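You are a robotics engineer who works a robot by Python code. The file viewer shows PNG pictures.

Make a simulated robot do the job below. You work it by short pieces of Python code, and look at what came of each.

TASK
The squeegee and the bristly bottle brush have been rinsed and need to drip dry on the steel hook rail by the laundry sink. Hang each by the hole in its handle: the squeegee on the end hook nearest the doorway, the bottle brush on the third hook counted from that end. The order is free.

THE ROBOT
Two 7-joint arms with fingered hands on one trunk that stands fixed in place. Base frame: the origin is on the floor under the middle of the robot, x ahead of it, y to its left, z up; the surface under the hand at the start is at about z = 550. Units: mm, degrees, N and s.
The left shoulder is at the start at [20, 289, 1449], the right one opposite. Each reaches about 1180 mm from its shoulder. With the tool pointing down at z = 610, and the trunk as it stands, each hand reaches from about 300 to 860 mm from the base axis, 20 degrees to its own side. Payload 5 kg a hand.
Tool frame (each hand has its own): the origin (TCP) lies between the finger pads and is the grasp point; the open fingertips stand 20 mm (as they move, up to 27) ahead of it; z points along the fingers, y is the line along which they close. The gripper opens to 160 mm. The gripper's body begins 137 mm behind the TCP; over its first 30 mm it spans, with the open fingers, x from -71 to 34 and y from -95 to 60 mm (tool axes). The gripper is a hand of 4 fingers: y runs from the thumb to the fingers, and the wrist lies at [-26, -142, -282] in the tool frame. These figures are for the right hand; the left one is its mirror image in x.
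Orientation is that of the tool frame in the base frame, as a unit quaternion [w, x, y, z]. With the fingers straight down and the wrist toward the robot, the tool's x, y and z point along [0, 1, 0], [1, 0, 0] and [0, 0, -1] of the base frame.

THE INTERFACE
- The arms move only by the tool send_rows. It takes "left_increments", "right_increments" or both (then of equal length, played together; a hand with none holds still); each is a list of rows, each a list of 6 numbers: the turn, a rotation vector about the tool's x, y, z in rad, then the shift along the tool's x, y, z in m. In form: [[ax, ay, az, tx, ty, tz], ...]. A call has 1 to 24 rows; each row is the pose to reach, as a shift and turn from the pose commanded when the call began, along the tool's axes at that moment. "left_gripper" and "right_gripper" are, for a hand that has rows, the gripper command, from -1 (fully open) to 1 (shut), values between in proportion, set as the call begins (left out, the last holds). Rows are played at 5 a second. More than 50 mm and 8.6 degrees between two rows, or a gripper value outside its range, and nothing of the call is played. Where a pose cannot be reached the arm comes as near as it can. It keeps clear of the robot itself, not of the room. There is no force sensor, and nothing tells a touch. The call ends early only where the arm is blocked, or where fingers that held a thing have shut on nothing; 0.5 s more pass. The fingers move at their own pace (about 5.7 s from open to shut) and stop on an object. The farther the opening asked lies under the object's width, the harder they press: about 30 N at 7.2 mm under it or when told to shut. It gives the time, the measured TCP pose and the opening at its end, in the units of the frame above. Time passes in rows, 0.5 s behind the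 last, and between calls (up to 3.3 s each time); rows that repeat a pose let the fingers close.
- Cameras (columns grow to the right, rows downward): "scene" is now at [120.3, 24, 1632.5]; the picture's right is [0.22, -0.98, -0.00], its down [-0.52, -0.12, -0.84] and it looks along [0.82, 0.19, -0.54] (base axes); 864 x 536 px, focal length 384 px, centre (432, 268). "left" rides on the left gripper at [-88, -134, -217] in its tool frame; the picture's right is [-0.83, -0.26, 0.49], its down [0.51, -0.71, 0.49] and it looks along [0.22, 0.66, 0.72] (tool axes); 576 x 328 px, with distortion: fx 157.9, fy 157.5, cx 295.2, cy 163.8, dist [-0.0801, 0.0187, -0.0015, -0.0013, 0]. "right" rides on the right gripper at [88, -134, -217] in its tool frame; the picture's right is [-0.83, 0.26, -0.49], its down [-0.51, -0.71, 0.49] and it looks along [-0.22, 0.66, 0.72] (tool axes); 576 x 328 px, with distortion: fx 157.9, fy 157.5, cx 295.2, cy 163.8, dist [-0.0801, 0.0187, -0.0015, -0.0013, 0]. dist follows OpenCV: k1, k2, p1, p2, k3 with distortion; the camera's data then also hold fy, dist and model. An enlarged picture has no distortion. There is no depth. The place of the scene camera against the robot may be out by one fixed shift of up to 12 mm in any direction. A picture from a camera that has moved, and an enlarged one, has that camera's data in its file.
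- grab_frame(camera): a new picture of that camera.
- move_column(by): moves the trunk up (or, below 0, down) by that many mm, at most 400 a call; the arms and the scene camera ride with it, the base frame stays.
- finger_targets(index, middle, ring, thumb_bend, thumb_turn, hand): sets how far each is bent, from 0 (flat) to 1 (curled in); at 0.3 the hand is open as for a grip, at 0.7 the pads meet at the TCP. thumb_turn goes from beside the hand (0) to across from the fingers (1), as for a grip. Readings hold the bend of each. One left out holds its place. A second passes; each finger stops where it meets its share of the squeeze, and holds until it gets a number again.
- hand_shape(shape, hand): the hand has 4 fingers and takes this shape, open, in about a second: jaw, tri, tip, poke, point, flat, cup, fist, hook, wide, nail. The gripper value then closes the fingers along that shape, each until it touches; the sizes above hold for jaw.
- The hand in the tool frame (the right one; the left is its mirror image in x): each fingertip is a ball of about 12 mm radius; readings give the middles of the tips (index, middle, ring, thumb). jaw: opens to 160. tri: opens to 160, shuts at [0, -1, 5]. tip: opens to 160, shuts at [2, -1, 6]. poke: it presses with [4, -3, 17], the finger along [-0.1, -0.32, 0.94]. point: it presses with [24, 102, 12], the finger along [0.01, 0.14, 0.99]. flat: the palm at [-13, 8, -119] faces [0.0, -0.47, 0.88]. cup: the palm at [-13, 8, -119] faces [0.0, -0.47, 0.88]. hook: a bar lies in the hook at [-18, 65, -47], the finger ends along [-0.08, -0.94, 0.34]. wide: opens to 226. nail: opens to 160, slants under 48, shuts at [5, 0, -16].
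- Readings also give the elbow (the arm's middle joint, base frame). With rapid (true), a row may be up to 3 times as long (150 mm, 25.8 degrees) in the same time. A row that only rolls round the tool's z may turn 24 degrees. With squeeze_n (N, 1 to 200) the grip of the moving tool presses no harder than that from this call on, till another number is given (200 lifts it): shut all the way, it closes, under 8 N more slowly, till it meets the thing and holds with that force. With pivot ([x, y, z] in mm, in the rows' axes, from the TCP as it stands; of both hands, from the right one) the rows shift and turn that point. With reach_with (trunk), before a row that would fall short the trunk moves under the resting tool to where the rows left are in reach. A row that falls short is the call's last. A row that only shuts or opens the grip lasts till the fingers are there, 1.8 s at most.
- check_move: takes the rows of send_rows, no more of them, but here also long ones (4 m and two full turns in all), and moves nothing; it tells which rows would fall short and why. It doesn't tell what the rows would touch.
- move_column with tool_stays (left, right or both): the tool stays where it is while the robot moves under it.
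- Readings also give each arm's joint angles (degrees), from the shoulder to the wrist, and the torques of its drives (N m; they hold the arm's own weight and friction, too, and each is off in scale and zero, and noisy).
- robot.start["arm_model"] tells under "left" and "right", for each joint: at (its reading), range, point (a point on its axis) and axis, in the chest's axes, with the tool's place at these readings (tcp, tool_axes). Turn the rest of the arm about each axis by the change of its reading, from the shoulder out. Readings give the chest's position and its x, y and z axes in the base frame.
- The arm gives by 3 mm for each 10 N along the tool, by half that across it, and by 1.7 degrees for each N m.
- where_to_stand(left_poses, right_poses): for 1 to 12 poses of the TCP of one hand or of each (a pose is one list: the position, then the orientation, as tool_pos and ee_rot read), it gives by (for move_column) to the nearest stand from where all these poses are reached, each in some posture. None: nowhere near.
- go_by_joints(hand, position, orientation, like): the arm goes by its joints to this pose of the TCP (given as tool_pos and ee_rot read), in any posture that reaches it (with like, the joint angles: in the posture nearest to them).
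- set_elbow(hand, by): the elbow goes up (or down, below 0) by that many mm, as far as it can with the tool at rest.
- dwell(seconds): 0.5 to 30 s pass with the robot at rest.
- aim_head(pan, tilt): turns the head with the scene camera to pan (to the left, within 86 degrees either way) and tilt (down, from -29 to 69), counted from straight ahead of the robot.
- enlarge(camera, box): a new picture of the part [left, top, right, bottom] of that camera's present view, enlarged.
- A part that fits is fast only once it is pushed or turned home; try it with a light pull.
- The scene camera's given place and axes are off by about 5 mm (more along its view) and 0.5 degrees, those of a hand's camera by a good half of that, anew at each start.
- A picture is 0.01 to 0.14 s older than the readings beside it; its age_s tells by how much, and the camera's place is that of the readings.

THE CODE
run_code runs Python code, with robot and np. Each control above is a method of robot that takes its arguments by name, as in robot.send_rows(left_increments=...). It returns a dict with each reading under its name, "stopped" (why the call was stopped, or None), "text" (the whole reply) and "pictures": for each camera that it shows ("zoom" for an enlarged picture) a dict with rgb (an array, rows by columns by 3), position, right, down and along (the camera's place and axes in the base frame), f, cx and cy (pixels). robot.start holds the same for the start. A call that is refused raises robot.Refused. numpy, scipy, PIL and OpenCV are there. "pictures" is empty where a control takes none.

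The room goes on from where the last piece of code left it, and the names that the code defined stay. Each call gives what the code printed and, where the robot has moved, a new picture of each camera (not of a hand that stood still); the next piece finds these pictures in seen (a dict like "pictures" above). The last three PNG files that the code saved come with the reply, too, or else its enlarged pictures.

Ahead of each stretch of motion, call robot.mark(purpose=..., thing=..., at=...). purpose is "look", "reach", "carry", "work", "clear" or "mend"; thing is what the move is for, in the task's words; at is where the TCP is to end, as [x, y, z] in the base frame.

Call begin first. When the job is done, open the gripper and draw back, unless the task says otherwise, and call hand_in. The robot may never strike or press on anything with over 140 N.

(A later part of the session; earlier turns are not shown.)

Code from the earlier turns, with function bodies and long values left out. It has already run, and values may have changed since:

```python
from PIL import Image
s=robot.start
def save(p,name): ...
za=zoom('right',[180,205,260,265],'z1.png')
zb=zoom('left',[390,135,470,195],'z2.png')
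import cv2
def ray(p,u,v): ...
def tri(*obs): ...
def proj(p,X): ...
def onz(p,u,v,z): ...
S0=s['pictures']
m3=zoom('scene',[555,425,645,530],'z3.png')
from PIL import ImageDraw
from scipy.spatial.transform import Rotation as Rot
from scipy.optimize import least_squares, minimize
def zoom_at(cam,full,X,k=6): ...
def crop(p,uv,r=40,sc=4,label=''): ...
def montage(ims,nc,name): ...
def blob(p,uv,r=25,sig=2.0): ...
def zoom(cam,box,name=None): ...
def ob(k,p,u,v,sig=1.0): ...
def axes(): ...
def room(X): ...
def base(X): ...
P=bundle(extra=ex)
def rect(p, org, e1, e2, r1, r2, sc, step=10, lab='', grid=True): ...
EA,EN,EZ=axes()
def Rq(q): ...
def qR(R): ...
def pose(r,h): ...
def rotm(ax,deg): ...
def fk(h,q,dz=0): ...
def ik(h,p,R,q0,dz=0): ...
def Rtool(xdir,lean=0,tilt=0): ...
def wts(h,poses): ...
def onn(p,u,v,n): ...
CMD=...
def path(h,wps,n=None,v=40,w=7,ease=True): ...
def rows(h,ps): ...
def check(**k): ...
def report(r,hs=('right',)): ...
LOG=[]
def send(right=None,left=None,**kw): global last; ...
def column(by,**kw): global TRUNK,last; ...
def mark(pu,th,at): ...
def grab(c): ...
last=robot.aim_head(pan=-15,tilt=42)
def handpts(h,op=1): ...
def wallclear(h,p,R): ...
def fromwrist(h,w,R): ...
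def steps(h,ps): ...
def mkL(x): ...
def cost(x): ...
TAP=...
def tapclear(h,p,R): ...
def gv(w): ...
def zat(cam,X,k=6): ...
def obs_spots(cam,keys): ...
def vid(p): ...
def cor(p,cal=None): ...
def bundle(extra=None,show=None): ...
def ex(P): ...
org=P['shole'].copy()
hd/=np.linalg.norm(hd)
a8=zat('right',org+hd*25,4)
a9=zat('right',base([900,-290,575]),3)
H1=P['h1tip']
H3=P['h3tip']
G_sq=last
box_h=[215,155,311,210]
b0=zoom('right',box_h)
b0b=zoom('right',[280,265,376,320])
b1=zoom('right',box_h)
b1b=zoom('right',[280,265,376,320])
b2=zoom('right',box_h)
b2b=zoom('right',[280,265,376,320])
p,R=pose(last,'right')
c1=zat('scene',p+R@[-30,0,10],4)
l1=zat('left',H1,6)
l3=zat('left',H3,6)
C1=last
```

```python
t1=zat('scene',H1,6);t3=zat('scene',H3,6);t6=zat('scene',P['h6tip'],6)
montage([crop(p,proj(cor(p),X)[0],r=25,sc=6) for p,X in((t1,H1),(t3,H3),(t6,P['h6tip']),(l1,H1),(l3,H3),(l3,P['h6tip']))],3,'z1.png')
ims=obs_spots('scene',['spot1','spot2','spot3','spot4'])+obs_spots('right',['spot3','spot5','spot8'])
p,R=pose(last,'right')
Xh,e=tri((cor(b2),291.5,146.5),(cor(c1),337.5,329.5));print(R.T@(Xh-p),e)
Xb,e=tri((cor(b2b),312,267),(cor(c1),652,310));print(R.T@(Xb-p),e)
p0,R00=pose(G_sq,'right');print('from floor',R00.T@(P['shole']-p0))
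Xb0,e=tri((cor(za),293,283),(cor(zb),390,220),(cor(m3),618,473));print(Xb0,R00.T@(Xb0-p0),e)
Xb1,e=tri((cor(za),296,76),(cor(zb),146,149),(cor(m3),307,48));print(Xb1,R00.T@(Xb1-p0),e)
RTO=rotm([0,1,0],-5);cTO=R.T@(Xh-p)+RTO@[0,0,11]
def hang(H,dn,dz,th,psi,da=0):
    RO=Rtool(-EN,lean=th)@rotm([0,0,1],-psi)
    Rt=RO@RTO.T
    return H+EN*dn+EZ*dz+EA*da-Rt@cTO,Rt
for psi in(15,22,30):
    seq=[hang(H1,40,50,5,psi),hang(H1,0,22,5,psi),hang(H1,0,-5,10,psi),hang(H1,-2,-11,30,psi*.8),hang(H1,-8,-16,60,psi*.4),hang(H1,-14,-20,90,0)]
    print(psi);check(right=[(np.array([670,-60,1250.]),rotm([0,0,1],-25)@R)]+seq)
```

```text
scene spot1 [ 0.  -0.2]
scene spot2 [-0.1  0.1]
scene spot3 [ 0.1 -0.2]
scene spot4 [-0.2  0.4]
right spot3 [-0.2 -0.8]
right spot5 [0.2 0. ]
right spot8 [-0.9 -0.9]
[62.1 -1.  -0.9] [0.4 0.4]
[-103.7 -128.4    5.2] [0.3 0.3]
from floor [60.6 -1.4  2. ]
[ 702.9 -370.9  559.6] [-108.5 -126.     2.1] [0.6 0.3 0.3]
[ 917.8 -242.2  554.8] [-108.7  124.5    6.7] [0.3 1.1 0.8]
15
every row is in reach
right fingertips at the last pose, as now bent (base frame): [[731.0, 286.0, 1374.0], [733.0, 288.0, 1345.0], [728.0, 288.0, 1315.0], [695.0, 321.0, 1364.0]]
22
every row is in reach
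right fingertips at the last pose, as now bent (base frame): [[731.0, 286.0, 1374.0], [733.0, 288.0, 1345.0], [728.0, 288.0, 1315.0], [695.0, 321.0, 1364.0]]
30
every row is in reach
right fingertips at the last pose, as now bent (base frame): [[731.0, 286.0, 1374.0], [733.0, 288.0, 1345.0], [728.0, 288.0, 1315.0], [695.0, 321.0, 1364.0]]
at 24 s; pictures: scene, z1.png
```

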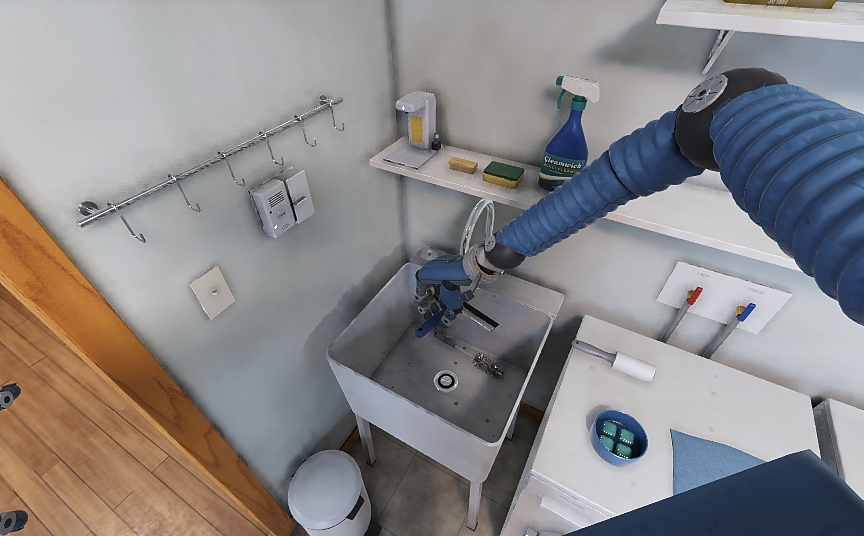

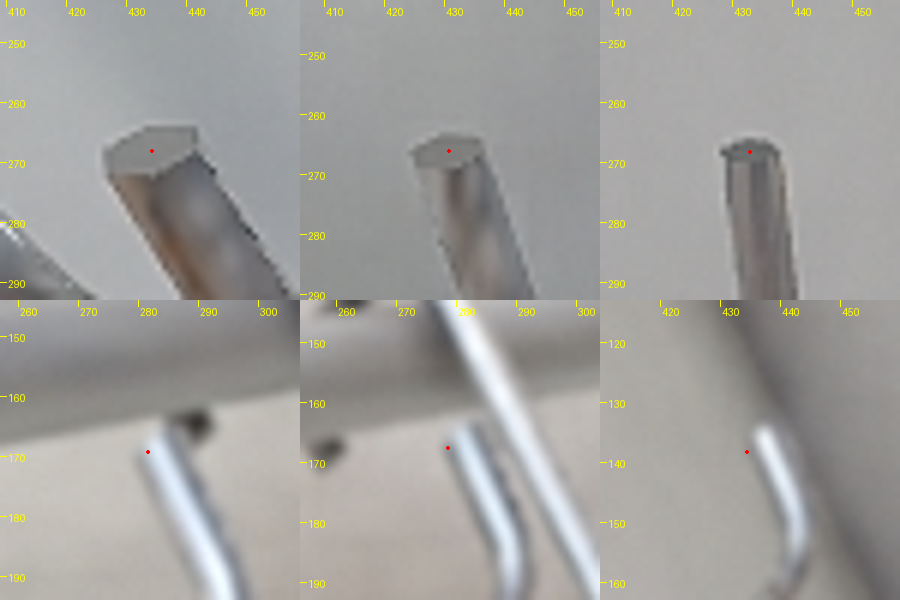

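```python
ob('h1tip',t1,434.3,268,.5);ob('h3tip',t3,430.6,266.2,.5);ob('h6tip',t6,433,268.3,.5)
ob('h1tip',l1,282.3,166.7,.5);ob('h3tip',l3,280.7,164.7,.5);ob('h6tip',l3,437,134.7,.5)
bundle(ex,show=['h','spot1','bhole'])
H1=P['h1tip'];H3=P['h3tip']
p,R=pose(last,'right')
Xh,e=tri((cor(b2),291.5,146.5),(cor(c1),337.5,329.5));print(R.T@(Xh-p),e)
RTO=rotm([0,1,0],-1.5);cTO=R.T@(Xh-p)+RTO@[0,0,11]
pre=hang(H1,30,40,4,22)
ps=path('right',[([690,-90,1200.],rotm([0,0,1],-18)@R),hang(H1,110,20,4,30,da=50),pre],n=22)
print(steps('right',ps),[round(wallclear('right',*x)) for x in ps])
print([round(min(np.linalg.norm(TAP-(a+b@[-106,y,6]),axis=1).min() for y in range(-125,126,25))) for a,b in ps[:8]])
rc=check(right=ps)
if rc['text'].startswith('every row'):
    mark('carry','squeegee',hang(H1,-14,-20,90,0)[0])
    r=send(right=ps)
    b3=zoom('right',box_h);l1=zat('left',H1,6);t1=zat('scene',H1,6)
    montage([Image.fromarray(x['rgb']) for x in(b3,l1)],2,'z1.png');save(t1,'z2.png')
```

```text
scene [-0.28  0.52  4.02 -0.23  0.2   0.65]
right [ 0.83  1.76  3.75  0.07 -0.17  0.  ]
left [-1.44  0.73 -2.   -0.09 -0.09 -0.15]
shift [ 2.77  2.79 -2.86]
view rms [0.09 0.18 0.11 0.05 0.02 0.02] cost 16.648279827525403
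bhole [1043.8 -292.4  565.7] room [ 944.8 -531.3  565.7] sd [2.  2.  2.5] res [0.1 0.  0.2]
h1tip [ 705.4  293.9 1442.5] room [ 291.  -706.6 1442.5] sd [1.  1.5 1.7] res [0.1 0.4 0.1 0.2]
h3tip [ 846.6  152.4 1442.6] room [ 490.9 -706.4 1442.6] sd [1.1 1.5 1.7] res [0.5 0.6 0.4 0.1 0.1 0.2]
h4tip [ 917.1   81.7 1442.5] room [ 590.7 -706.2 1442.5] sd [1.2 1.6 1.7] res [0.1 0.2 0.2]
h5tip [ 987.8   10.9 1442.7] room [ 690.8 -706.2 1442.7] sd [1.3 1.6 1.7] res [0.2 0.6 0.3]
h6tip [1058.2  -59.8 1442.6] room [ 790.5 -706.  1442.6] sd [1.4 1.7 1.7] res [0.1 0.6 0.7 0.1 0.1]
spot1 [ 955.3 -384.5  548.7] room [ 947.4 -403.6  548.7] sd [1.7 1.8 1.9] res [0.2 0.5 0.2 0.1 0.2]
[62.2 -1.5  0.3] [0.3 0.3]
(np.float64(36.28875921251928), np.float64(2.7805787209146473)) [266, 265, 263, 259, 254, 249, 243, 236, 229, 222, 216, 209, 202, 194, 185, 174, 162, 149, 131, 108, 91, 83]
[86, 91, 104, 124, 136, 151, 168, 187]
every row is in reach
right fingertips at the last pose, as now bent (base frame): [[685.0, 214.0, 1485.0], [673.0, 188.0, 1483.0], [658.0, 162.0, 1486.0], [635.0, 224.0, 1485.0]]
t 30.1 stopped None chest [7.0, 7.8, 1647.9]
right [ 659.3  215.5 1488.6] room [ 313.81 -618.58 1488.6 ] err [-1.59  1.04  0.46] [0.01 0.15 0.11]
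  w 24.2 [0.65, 0.65, 0.67, 0.63, 1.0] [[9.7, 22.9, 5.9], [-19.0, 23.5, 5.9], [-48.3, 18.5, -0.1], [0.3, -27.2, 3.8]]
  q [132.7, -16.2, 57.3, 80.1, 102.4, 67.6, -67.4] tau [39.57, 21.41, 11.57, -17.71, -4.07, 0.95, -0.01] elbow [343.6, -137.0, 1922.2]
at 30 s; pictures: scene, right, z1.png, z2.png
```

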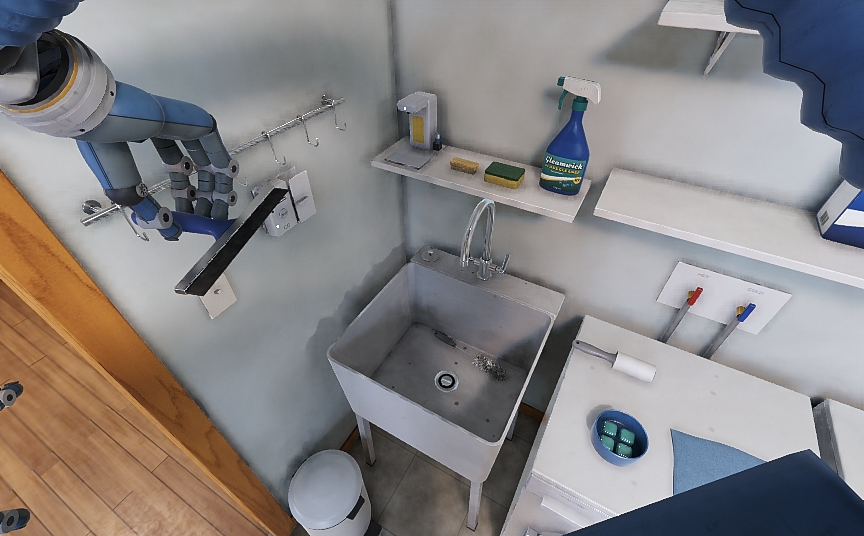

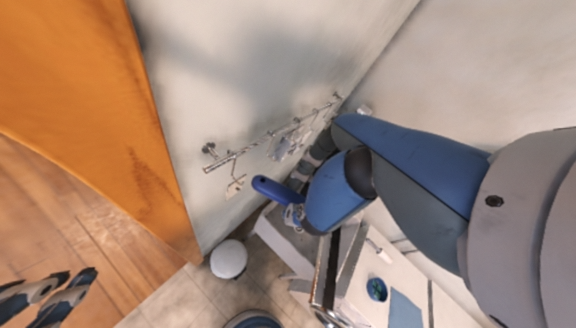

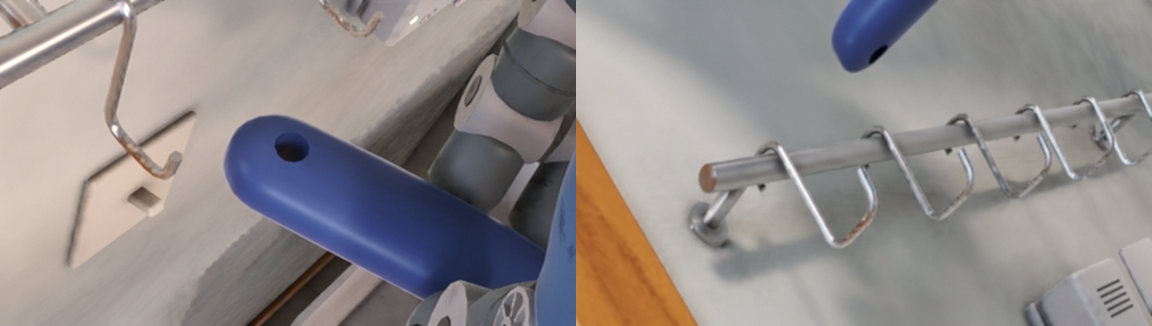

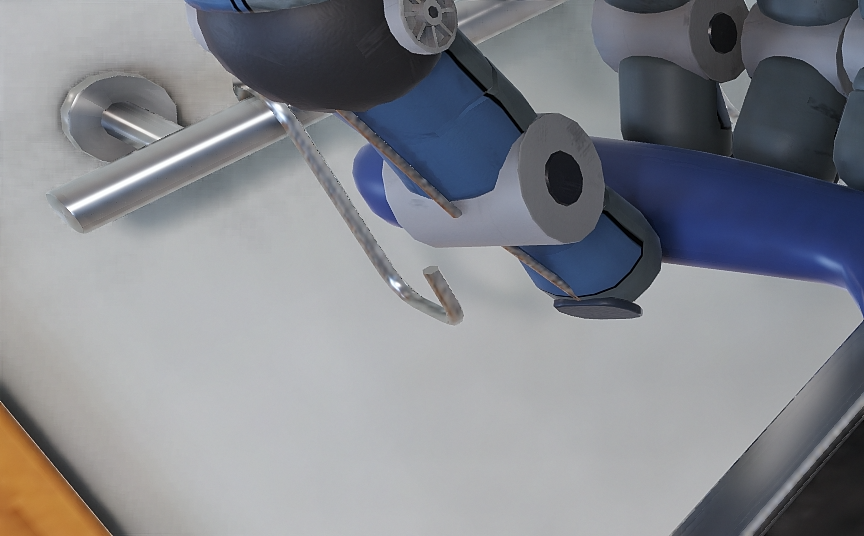

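```python
rr=zoom('right',[195,135,291,190])
p,R=pose(last,'right');RO=R@RTO;c=p+R@cTO
print('kin',room(c-H1))
top=c-RO[:,2]*11;bot=c+RO[:,2]*11
P['rend']=tri((cor(l1),131.5,178.5),(cor(t1),65,212))[0];print(room(P['rend']))
L=[(rr,H1),(rr,top),(rr,P['rend']),(l1,H1),(l1,bot),(l1,P['rend']),(t1,H1),(t1,P['rend'])]
montage([crop(p_,proj(cor(p_),X)[0],r=25,sc=6,label=str(proj(cor(p_),X)[0])) for p_,X in L],3,'z1.png')
```

```text
kin [-2.  30.4 40.4]
[ 241.5 -744.5 1478.6]
at 30 s; pictures: z1.png
```

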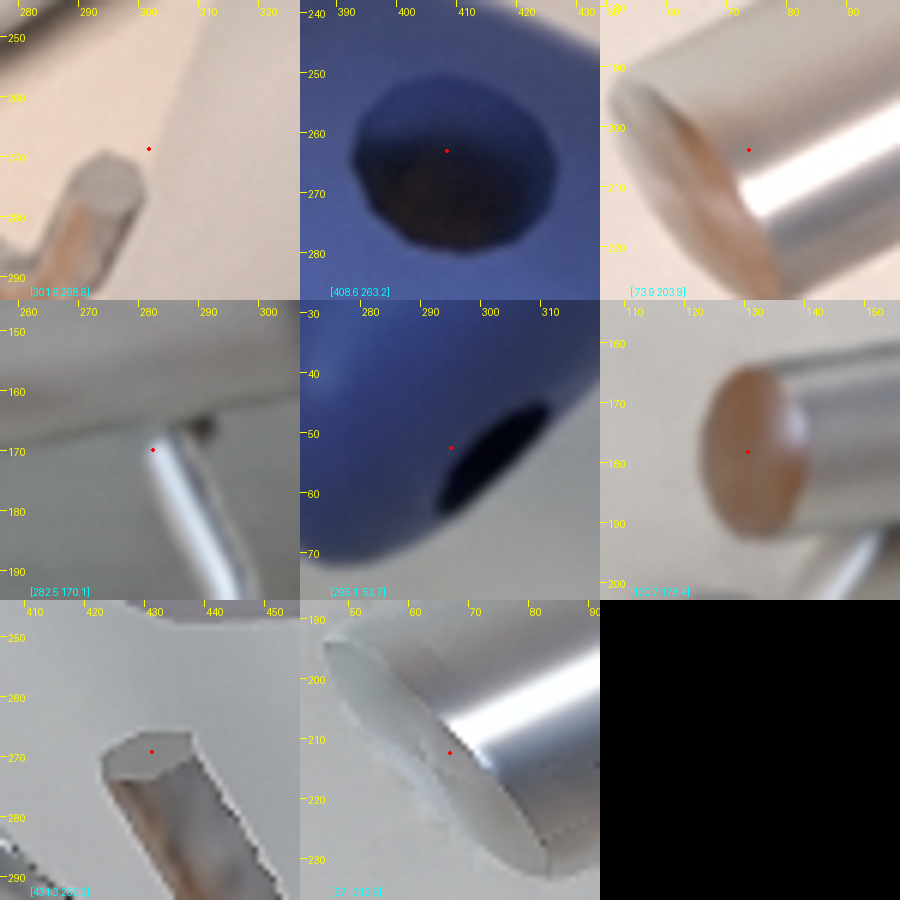

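```python
ob('h1tip',rr,294.8,274.3,.4);ob('h1tip',l1,283.7,167.8,.4);ob('h1tip',t1,430.7,270,.4)
ob('rend',rr,64.5,212,1);ob('rend',l1,131.7,178.5,.5);ob('rend',t1,65.3,213.3,1)
bundle(ex,show=['h1','h3','spot1','bhole','rend'])
H1=P['h1tip'];H3=P['h3tip']
def solve_hole(obs,axis,L):
    # obs: (pic,u,v,side,(du,dv)) side -1 top rim, +1 bottom rim
    def res(c): return np.concatenate([proj(cor(p_),c+sd*axis*L/2)[0]+np.array(off)-[u,v] for p_,u,v,sd,off in obs])
    o=least_squares(res,pose(last,'right')[0]+pose(last,'right')[1]@cTO);return o.x,o.fun
def off(p_,X,u,v): return np.array([u,v])-proj(cor(p_),X)[0]
for Lh in(21,22,23):
    c,e=solve_hole([(rr,410,265.3,-1,off(rr,H1,294.8,274.3)),(l1,302.3,54.5,1,off(l1,H1,283.7,167.8))],RO[:,2],Lh)
    print(Lh,room(c-H1),e,R.T@(c-p))
B1=p+R@[-103.7,-128.4,6];B2=p+R@[-108,122,10]
L=[(zat(cm,X),X) for X in(B1,B2) for cm in('scene','right','left')]
L=[x for x in L if x[0] is not None]
montage([crop(p_,proj(cor(p_),X)[0],r=50,sc=3,label=p_['cam']+str(proj(cor(p_),X)[0])) for p_,X in L],3,'z1.png')
```

```text
scene [-0.49  0.78  3.97 -0.2   0.17  0.59]
right [ 0.47  0.49  3.98  0.1  -0.21 -0.05]
left [-2.5   1.65 -1.46 -0.16 -0.12 -0.19]
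shift [ 2.97  3.91 -3.25]
view rms [0.12 0.18 0.11 0.05 0.03 0.03] cost 22.34359249171826
bhole [1044.2 -290.5  566.1] room [ 943.8 -532.9  566.1] sd [1.8 1.2 2.4] res [0.  0.1 0.1]
h1tip [ 705.4  295.8 1441.9] room [ 289.6 -708.  1441.9] sd [0.8 1.  1.5] res [0.2 0.5 0.1 0.2 0.3 0.3 0.2]
h3tip [ 846.9  154.4 1442.1] room [ 489.6 -708.  1442.1] sd [0.8 1.  1.5] res [0.4 0.4 0.5 0.2 0.1 0.2]
rend [ 697.3  358.  1477.4] room [ 239.9 -746.2 1477.4] sd [0.8 1.  1.6] res [1.4 0.4 1.3]
spot1 [ 955.8 -382.7  549. ] room [ 946.5 -405.2  549. ] sd [1.4 1.1 1.8] res [0.2 0.5 0.2 0.1 0.2]
21 [ 2.5 30.2 38.2] [-1.  -0.5  1.2 -0.7] [62.   1.9 14.2]
22 [ 2.  30.4 38.5] [-0.8 -0.4  1.1 -0.6] [62.   1.4 13.9]
23 [ 1.5 30.6 38.8] [-0.7 -0.4  1.  -0.6] [62.1  0.9 13.5]
at 30 s; pictures: z1.png
```

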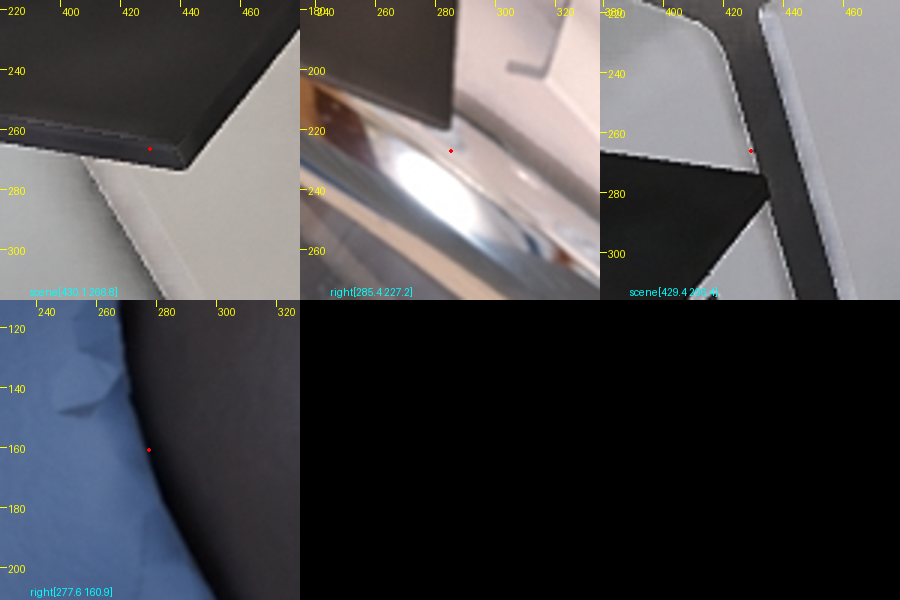

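```python
p1,R1=pose(C1,'right')
Xh,e=tri((cor(b2),291.5,146.5),(cor(c1),337.5,329.5));print('top in tool',R1.T@(Xh-p1),e)
print('shole over floor',P['shole'][2]-P['spot1'][2])
X1,e=tri((cor(L[0][0]),441.5,270),(cor(L[1][0]),285.7,219.5));print('B1',R.T@(X1-p),e)
o_,d_=ray(cor(L[2][0]),438,277);ts=np.linspace(500,1000,5001);Xs=o_+ts[:,None]*d_
i=np.argmin(abs(np.linalg.norm(Xs-X1,axis=1)-250));X2=Xs[i];print('B2',R.T@(X2-p))
c,e=solve_hole([(rr,410,265.3,-1,off(rr,H1,294.8,274.3)),(l1,302.3,54.5,1,off(l1,H1,283.7,167.8))],RO[:,2],23)
yy=(X2-X1)/250;xx=c-(X1+X2)/2;print(np.linalg.norm(xx),xx@yy);xx-=yy*(xx@yy);xx/=np.linalg.norm(xx);RO2=np.stack([xx,yy,np.cross(xx,yy)],1)
print('RTO',np.degrees(Rot.from_matrix(R.T@RO2).as_rotvec()))
def sqmodel(Lh=23):
    pts=[]
    for x in list(np.linspace(-80,0,9))+list(14*np.sin(np.linspace(0.1,np.pi/2,10))):
        k=np.sqrt(max(0,1-(max(x,0)/14)**2))*(1+0.08*min(1,-min(x,0)/45))
        for t in np.linspace(0,2*np.pi,48):
            pts.append([x,13.4*k*np.sign(np.cos(t))*abs(np.cos(t))**.8,Lh/2*k*np.sign(np.sin(t))*abs(np.sin(t))**.8])
    return np.array(pts)
def overlay(p_,c,RO,model,Lh,Dh,X=None,r=90,sc=3,offs=(0,0)):
    q=cor(p_);uv0=proj(q,c if X is None else X)[0];im=crop(p_,uv0,r=r,sc=sc);d=ImageDraw.Draw(im)
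    o=np.round(uv0)-r-np.array(offs)
    U=(proj(q,c+model@RO.T)-o)*sc;hull=cv2.convexHull(U.astype('float32'))[:,0]
    d.line([tuple(x) for x in hull]+[tuple(hull[0])],fill='lime')
    t=np.linspace(0,2*np.pi,30)
    for sd in(-1,1):
        U=(proj(q,c+np.stack([Dh/2*np.cos(t),Dh/2*np.sin(t),0*t+sd*Lh/2],1)@RO.T)-o)*sc;d.line([tuple(x) for x in U],fill='yellow')
    return im
montage([overlay(x,c,RO2,sqmodel(),23,9.2,r=80,sc=3) for x in(rr,l1,t1)],3,'z1.png')
```

```text
top in tool [63.2 -0.1  0.9] [0.2 0.2]
shole over floor 23.577805701009993
B1 [-105.  -127.2    7.8] [0.3 0.3]
B2 [-109.5  122.7   13.7]
169.36236160960942 0.1021680793076115
RTO [ 1.4 -0.9  1. ]
at 30 s; pictures: z1.png
```

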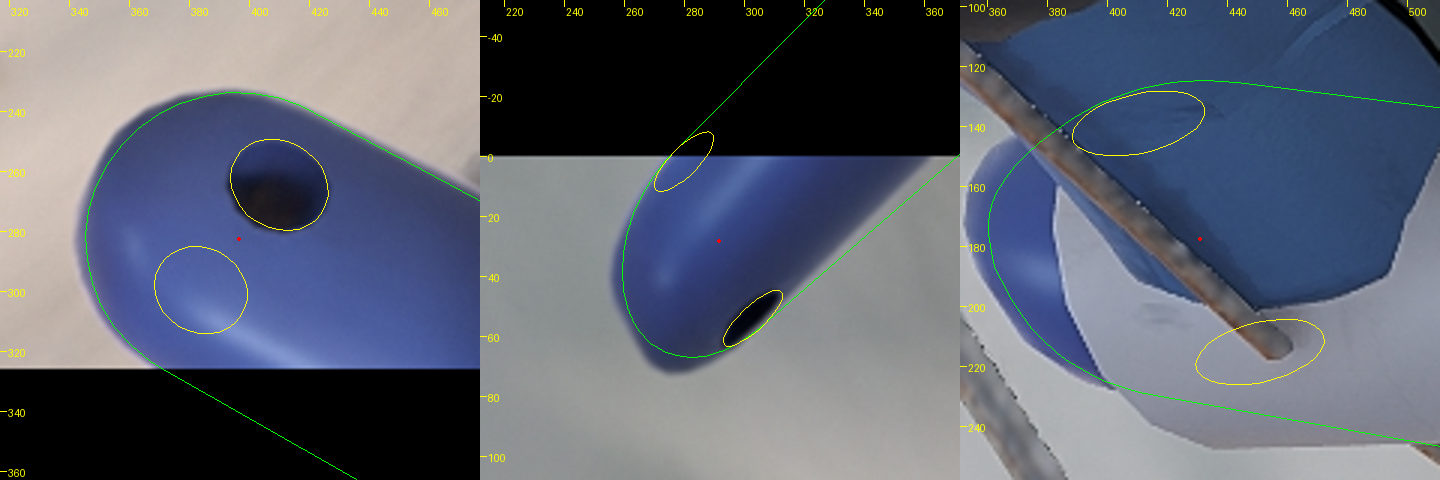

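```python
Lh=23.7;Dh=9.2
c,e=solve_hole([(rr,410,265.3,-1,off(rr,H1,294.8,274.3)),(l1,302.3,54.5,1,off(l1,H1,283.7,167.8))],RO2[:,2],Lh);print(room(c-H1),e)
RTO=R.T@RO2;cTO=R.T@(c-0.3*EA-p);print(cTO)
def bias():
    p,R=pose(last,'right');return CMD['right'][0]-p
def state(H):
    p,R=pose(last,'right');RO=R@RTO;c=p+R@cTO;z=room(RO[:,2])
    print('hole centre',room(c-H),'top',room(c-RO[:,2]*Lh/2-H),'bottom',room(c+RO[:,2]*Lh/2-H),'pitch %.1f side %.1f'%(np.degrees(np.arctan2(-z[1],-z[2])),np.degrees(np.arcsin(z[0]))))
    return c,RO
def views(H,model,name='z1.png',r=80):
    global rr,ll,tt
    c,RO=state(H)
    rr=zat('right',c,6);ll=zat('left',H,6);tt=zat('scene',H,6)
    ims=[overlay(x,c,RO,model,Lh,Dh,X=H,r=r,sc=3) for x in(rr,ll,tt)]+[crop(x,proj(cor(x),H)[0],r=r,sc=3,label=str(proj(cor(x),H)[0])+str(proj(cor(x),c+RO[:,2]*Lh/2*sd)[0])) for x,sd in((rr,-1),(ll,1),(tt,-1))]
    montage(ims,3,name)
def sqmodel():
    pts=[]
    for x in list(np.linspace(-80,3,9))+list(3+12*np.sin(np.linspace(0.1,np.pi/2,10))):
        k=np.sqrt(max(0,1-(max(x-3,0)/12)**2))*(1+0.08*min(1,-min(x,0)/45))
        for t in np.linspace(0,2*np.pi,48):
            pts.append([x,13.4*k*np.sign(np.cos(t))*abs(np.cos(t))**.8,11.6*min(k,1)*np.sign(np.sin(t))*abs(np.sin(t))**.8])
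    return np.array(pts)
SQ=sqmodel()
b=bias()
W=[hang(H1,8,29,4,22),hang(H1,0.8,17,4,22)]
r=send(right=path('right',[(p_+b,R_) for p_,R_ in W],v=10))
views(H1,SQ)
```

```text
[ 1.  30.7 38.9] [-0.4 -0.2  0.5 -0.3]
[62.2  0.1 13.4]
t 31.7 stopped None chest [8.1, 8.0, 1649.3]
right [ 680.4  235.5 1469.2] room [ 314.59 -647.64 1469.2 ] err [-1.79 -0.45  2.39] [ 0.   -0.05  0.04]
  w 24.2 [0.65, 0.65, 0.67, 0.63, 1.0] [[9.7, 22.9, 5.9], [-19.0, 23.5, 5.9], [-48.3, 18.5, -0.1], [0.3, -27.2, 3.8]]
  q [125.3, -17.3, 61.0, 74.5, 94.2, 72.5, -68.2] tau [41.21, 18.73, 13.36, -16.41, -4.27, 1.02, -0.1] elbow [368.9, -126.5, 1876.4]
hole centre [ 0.9  2.  19. ] top [ 0.9  2.8 30.8] bottom [0.9 1.2 7.1] pitch 4.0 side 0.0
at 32 s; pictures: scene, right, z1.png
```

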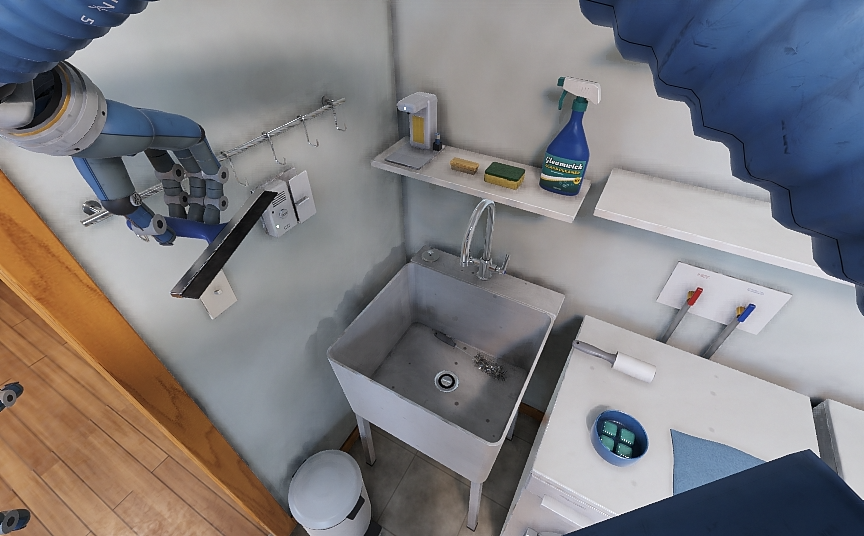

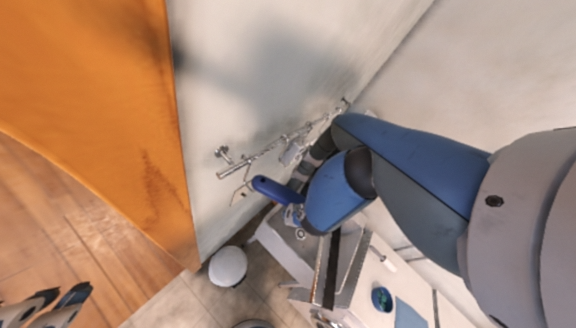

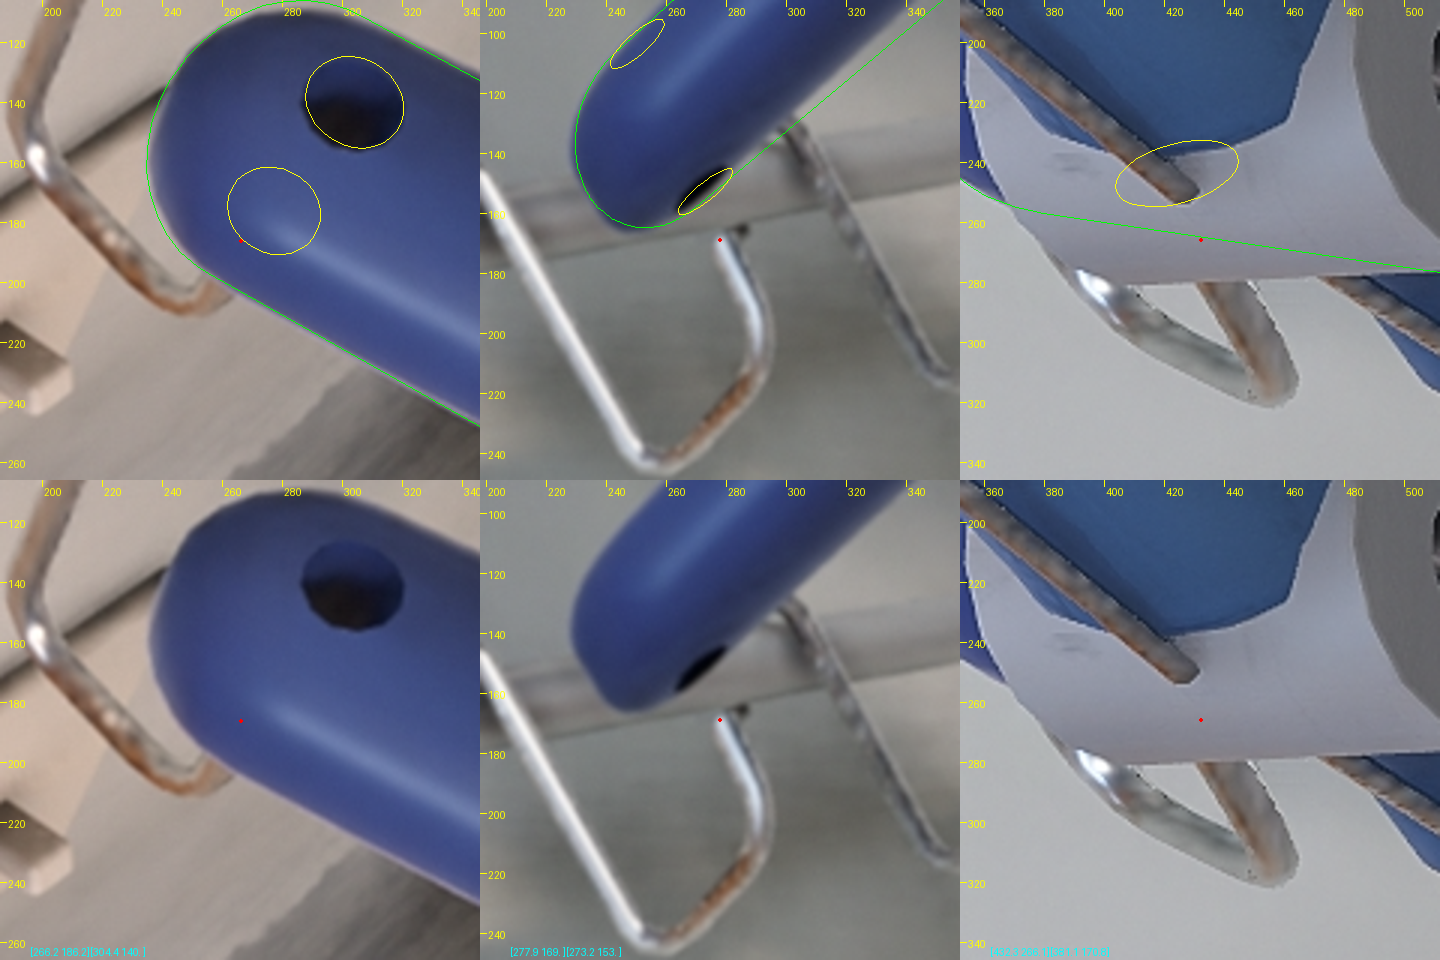

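```python
HK=np.array([(0,0),(-0.3,-10),(-1.5,-14.5),(-5.5,-18),(-10,-19),(-21,-19),(-25,-18),(-28,-15),(-29,-11),(-29,36)])
def hookpts(H): return H+HK[:,:1]*EN+HK[:,1:]*EZ
def overlay(p_,c,RO,model,Lh,Dh,X=None,r=90,sc=3,offs=(0,0)):
    q=cor(p_);uv0=proj(q,c if X is None else X)[0];im=crop(p_,uv0,r=r,sc=sc);d=ImageDraw.Draw(im)
    o=np.round(uv0)-r-np.array(offs)
    U=(proj(q,c+model@RO.T)-o)*sc;hull=cv2.convexHull(U.astype('float32'))[:,0]
    d.line([tuple(x) for x in hull]+[tuple(hull[0])],fill='lime')
    t=np.linspace(0,2*np.pi,30)
    for sd in(-1,1):
        U=(proj(q,c+np.stack([Dh/2*np.cos(t),Dh/2*np.sin(t),0*t+sd*Lh/2],1)@RO.T)-o)*sc;d.line([tuple(x) for x in U],fill='yellow')
    if X is not None:
        U=(proj(q,hookpts(X))-o)*sc;d.line([tuple(x) for x in U],fill='red')
    return im
c,RO=state(H1)
montage([overlay(x,c,RO,SQ,Lh,Dh,X=H1,r=85,sc=4) for x in(rr,ll)],2,'z1.png')
r2=zat('right',P['rend'],6)
montage([crop(p_,proj(cor(p_),X)[0],r=25,sc=6,label=str(proj(cor(p_),X)[0])) for p_,X in((r2,P['rend']),(rr,c-RO[:,2]*Lh/2),(ll,H1),(ll,c+RO[:,2]*Lh/2))],4,'z2.png')
# best hole place for each pitch, from the visible geometry
from scipy.interpolate import interp1d
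sl=np.concatenate([[0],np.cumsum(np.linalg.norm(np.diff(HK,axis=0),axis=1))]);WP=interp1d(sl,HK,axis=0)(np.arange(0,sl[-1],0.2))
def clear2d(x,th,L_,D_,br):
    t=np.radians(th);ax=np.array([np.sin(t),np.cos(t)]);ex_=np.array([-np.cos(t),np.sin(t)])
    u=(WP-x)@ex_;w=(WP-x)@ax
    def box(u0,u1):
        du=np.maximum(u0-u,u-u1);dw=abs(w)-L_/2
        return np.hypot(np.maximum(du,0),np.maximum(dw,0))+np.minimum(np.maximum(du,dw),0)
    return min(box(D_/2,D_/2+br).min(),box(-100,-D_/2).min())-2
for L_,D_,br in((23,9.2,6),(16,8.2,4),(10,9.2,10)):
    x=np.array([0,-6.]);print(L_,D_)
    for th in range(10,91,10):
        o=minimize(lambda y:-clear2d(y,th,L_,D_,br)+0.002*np.sum((y-[-9+9*np.cos(np.radians(th)),-9-9*np.sin(np.radians(th))])**2),x,method='Nelder-Mead');x=o.x;print(th,x,round(clear2d(x,th,L_,D_,br),2),end='; ')
    print()
```

```text
hole centre [ 0.9  2.  19. ] top [ 0.9  2.8 30.8] bottom [0.9 1.2 7.1] pitch 4.0 side 0.0
23 9.2
10 [ 0.2 -3. ] 1.88; 20 [-0.5 -6.6] 0.83; 30 [-2.2 -9.7] -0.37; 40 [ -4.7 -12.3] -1.2; 50 [ -6.8 -14.3] -1.12; 60 [ -9. -16.] -0.86; 70 [-11.2 -17. ] -0.3; 80 [-13.2 -17.1] 0.17; 90 [-14.8 -16.7] 0.34; 
16 8.2
10 [ 0.  -4.1] 1.38; 20 [ 0. -5.] 0.38; 30 [ 0.  -5.9] -0.86; 40 [ 0.  -6.3] -1.98; 50 [ 0.  -6.6] -2.98; 60 [ 0.  -7.1] -3.91; 70 [  0.  -16.3] -3.91; 80 [  0.  -14.4] -3.9; 90 [  0. -15.] -3.9; 
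10 9.2
10 [ 2.4 20.7] 14.13; 20 [234.4 -97.6] 233.48; 30 [ 215.3 -138.5] 233.17; 40 [ 189.4 -175.5] 233.14; 50 [ 157.5 -207.4] 233.26; 60 [ 120.5 -233.3] 232.86; 70 [  79.6 -252.4] 232.75; 80 [  36.  -264.1] 232.73; 90 [  -9. -268.] 232.4;
at 32 s; pictures: z1.png, z2.png
```

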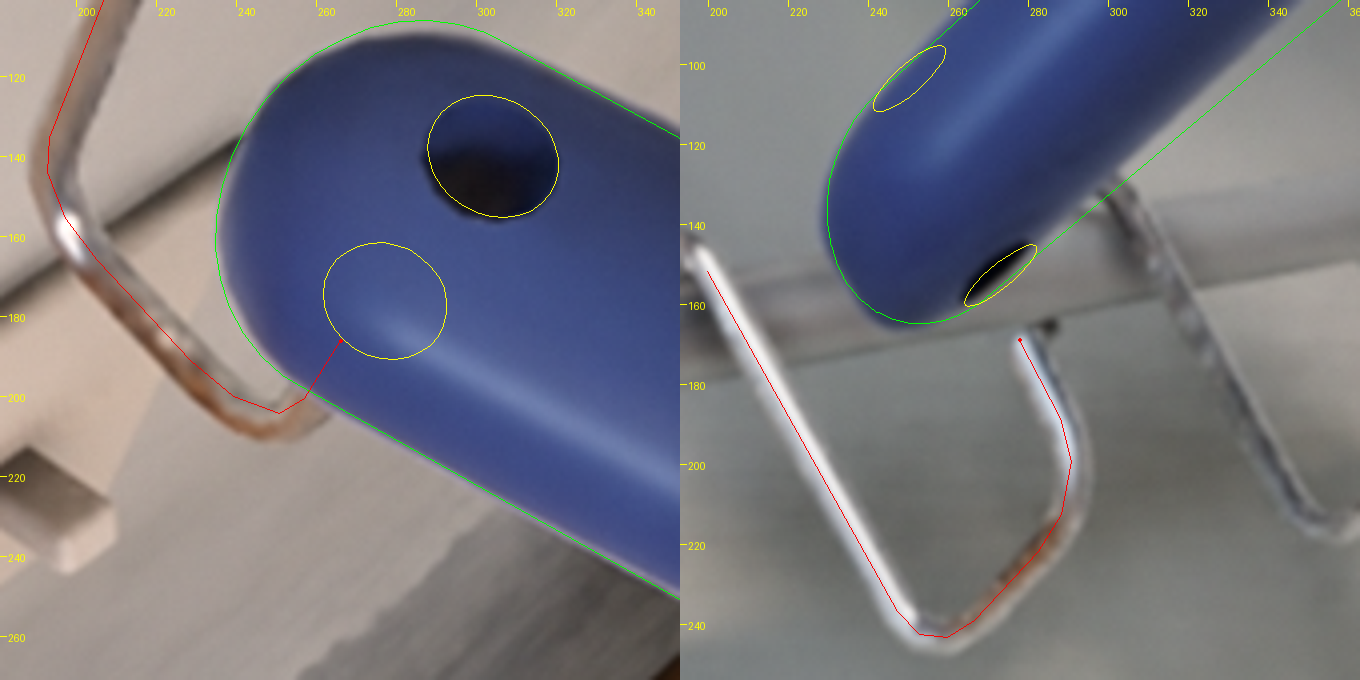

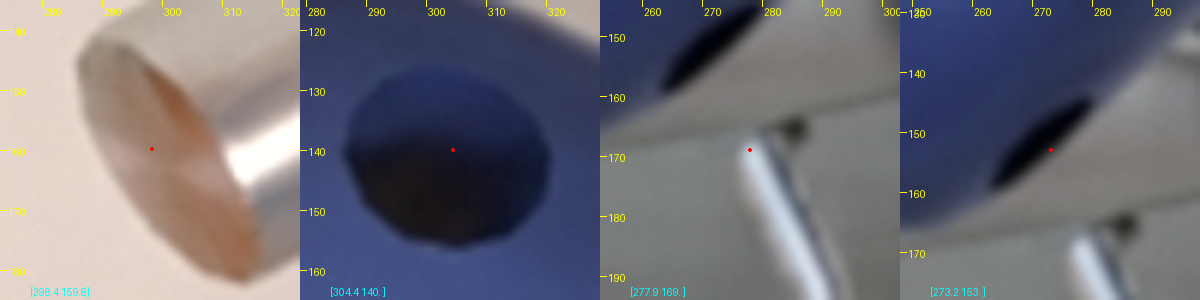

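```python
p,R=pose(last,'right')
c,e=solve_hole([(rr,303.7,141.3,-1,(2.3,1.8)),(ll,271.4,151.6,1,off(ll,H1,278.1,167.3))],RO[:,2],Lh);print(room(c-H1),e)
cTO=0.35*cTO+0.65*(R.T@(c-p));state(H1)
b=bias()
W=[hang(H1,0.7,9,4,22),hang(H1,0.3,-4,11,21)]
r=send(right=path('right',[(p_+b,R_) for p_,R_ in W],v=4,w=3))
def views(H,model,name='z1.png',r=85):
    global rr,ll,tt,hh
    c,RO=state(H)
    rr=zoom('right',box_h);ll=zat('left',H,6);tt=zat('scene',H,6)
    ims=[overlay(x,c,RO,model,Lh,Dh,X=H,r=r,sc=3) for x in(rr,ll,tt)]+[crop(x,proj(cor(x),H)[0],r=r,sc=3,label=str(proj(cor(x),H)[0])+str(proj(cor(x),c+RO[:,2]*Lh/2*sd)[0])) for x,sd in((rr,-1),(ll,1),(tt,-1))]
    montage(ims,3,name)
views(H1,SQ)
```

```text
[ 0.1  1.5 19.3] [ 0.1  0.  -0.1  0.1]
hole centre [ 0.4  1.7 19.2] top [ 0.4  2.5 31. ] bottom [0.4 0.9 7.4] pitch 4.0 side 0.0
t 34.1 stopped None chest [8.0, 7.6, 1649.3]
right [ 680.5  235.1 1439.9] room [ 314.95 -647.43 1439.9 ] err [-0.97 -2.14  3.53] [-0.4   0.04  0.15]
  w 24.2 [0.65, 0.65, 0.67, 0.63, 1.0] [[9.7, 22.9, 5.9], [-19.0, 23.5, 5.9], [-48.3, 18.5, -0.1], [0.3, -27.2, 3.8]]
  q [125.6, -16.5, 58.3, 82.4, 87.4, 67.0, -54.8] tau [40.19, 18.36, 13.82, -16.39, -4.23, 1.68, -0.12] elbow [371.7, -134.2, 1880.2]
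hole centre [ 1.6  1.  -3.3] top [1.6 3.2 8.4] bottom [  1.7  -1.2 -14.9] pitch 10.7 side 0.2
at 34 s; pictures: scene, right, z1.png
```

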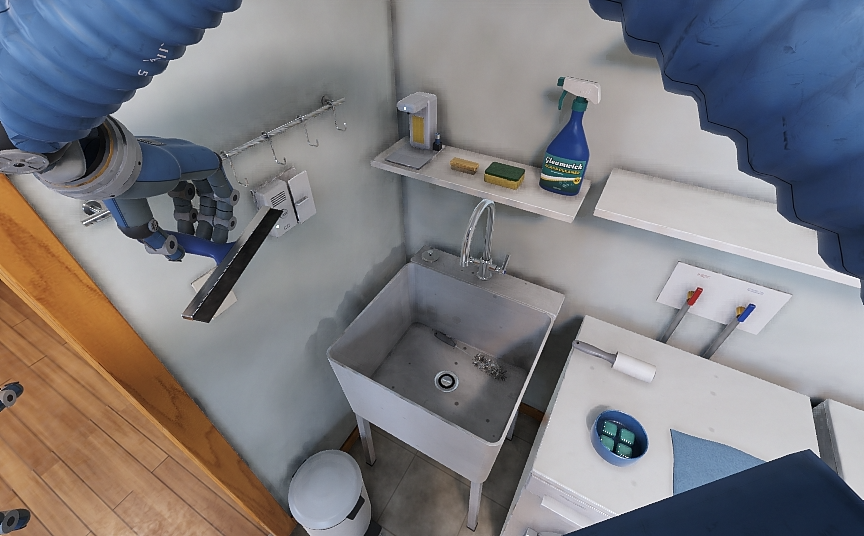

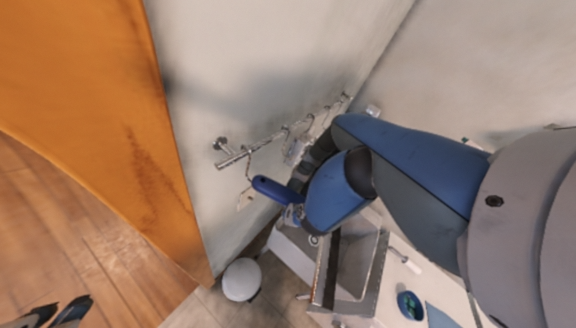

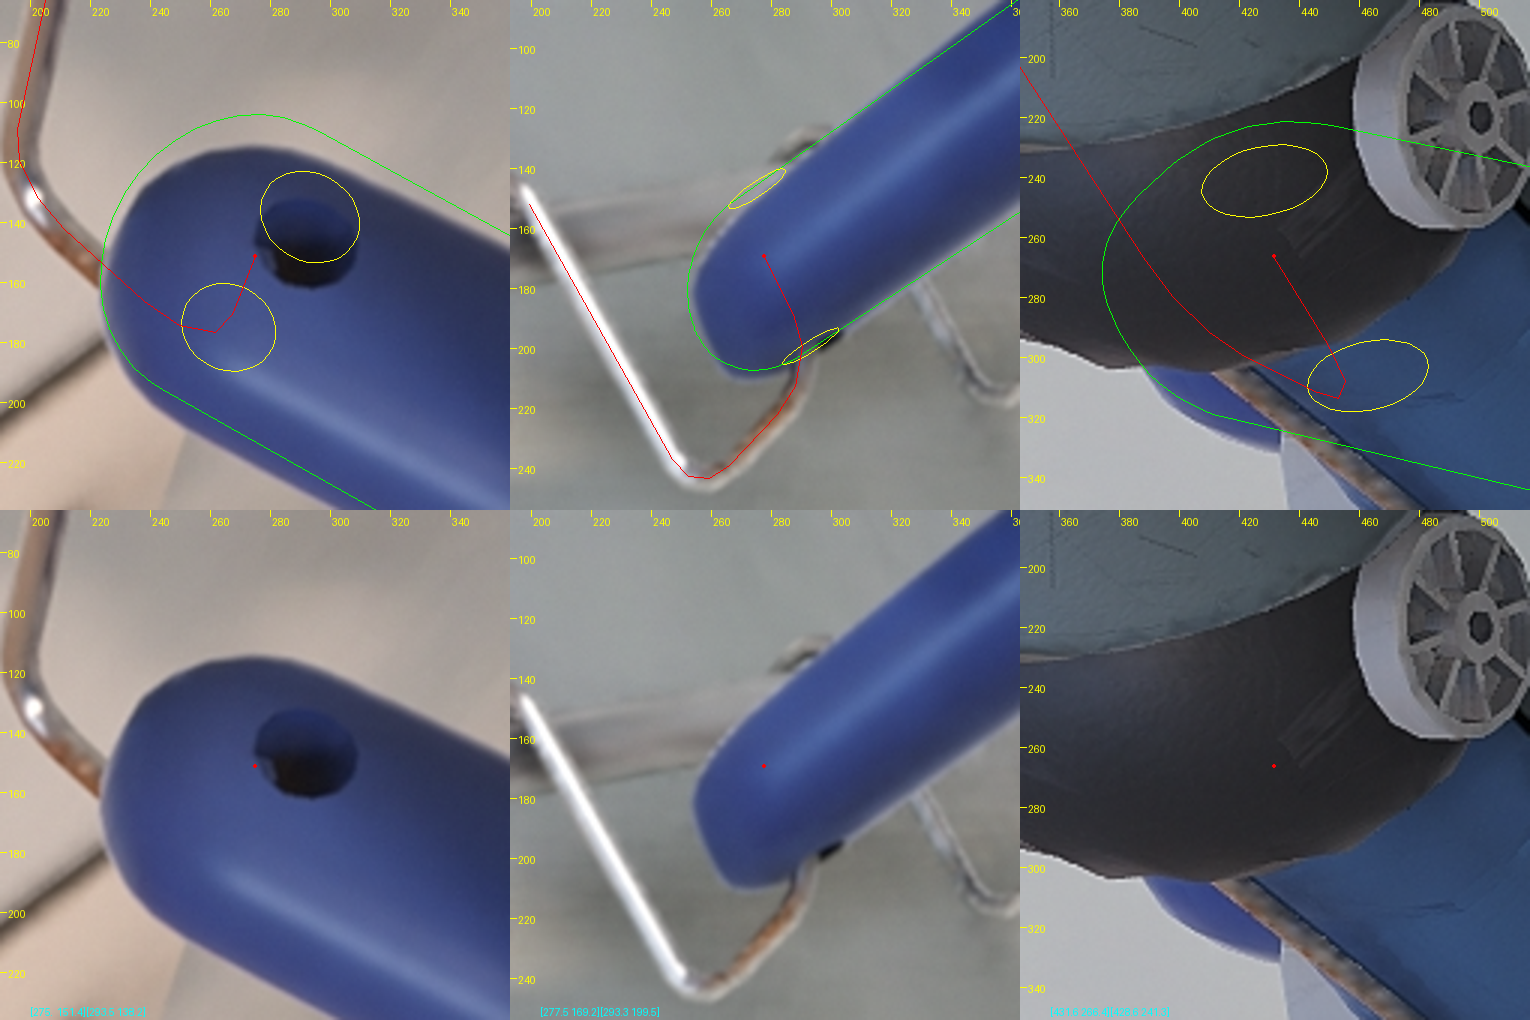

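```python
def camR(p_): return Rot.from_matrix(np.stack([p_['right'],p_['down'],p_['along']],1)).as_matrix()
prs=[(s,S0['right']),(G_sq,b0),(C1,b2),(LOG[-3],b3),(LOG[-2],r2),(LOG[-1],rr)]
for r_,p_ in prs:
    p,R=pose(r_,'right')
    with np.printoptions(precision=2): print(R.T@(p_['position']-p),np.degrees(Rot.from_matrix(R.T@camR(p_)).as_rotvec()))
CT=np.mean([pose(r_,'right')[1].T@(p_['position']-pose(r_,'right')[0]) for r_,p_ in prs[:5]],0)
RT=Rot.from_matrix([pose(r_,'right')[1].T@camR(p_) for r_,p_ in prs[:5]]).mean().as_matrix()
def toolof(p_):
    R=camR(p_)@RT.T;return p_['position']-R@CT,R
def now(): return toolof(grab('right'))
print(toolof(rr)[0],now()[0],pose(last,'right')[0])
def bias(): return CMD['right'][0]-now()[0]
def state(H):
    p,R=now();RO=R@RTO;c=p+R@cTO;z=room(RO[:,2])
    print('hole centre',room(c-H),'top',room(c-RO[:,2]*Lh/2-H),'bottom',room(c+RO[:,2]*Lh/2-H),'pitch %.1f side %.1f'%(np.degrees(np.arctan2(-z[1],-z[2])),np.degrees(np.arcsin(z[0]))),'bias room',room(CMD['right'][0]-p))
    return c,RO
views(H1,SQ)
```

```text
[  88.3  -132.32 -217.73] [-31.09  50.61 143.76]
[  87.48 -132.82 -217.64] [-31.05  50.47 143.7 ]
[  88.25 -131.69 -216.68] [-31.04  50.37 143.94]
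[  87.45 -132.3  -216.31] [-31.    50.6  143.88]
[  87.49 -132.6  -217.15] [-31.01  50.48 143.88]
[  86.99 -133.46 -215.59] [-30.92  50.34 143.99]
[ 678.9  235.5 1437.6] [ 678.9  235.5 1437.6] [ 680.5  235.1 1439.9]
hole centre [ 0.3  1.8 -5.4] top [0.3 4.  6.2] bottom [  0.3  -0.4 -17.1] pitch 10.7 side 0.0 bias room [ 0.6 -3.  -1.3]
at 34 s; pictures: z1.png
```

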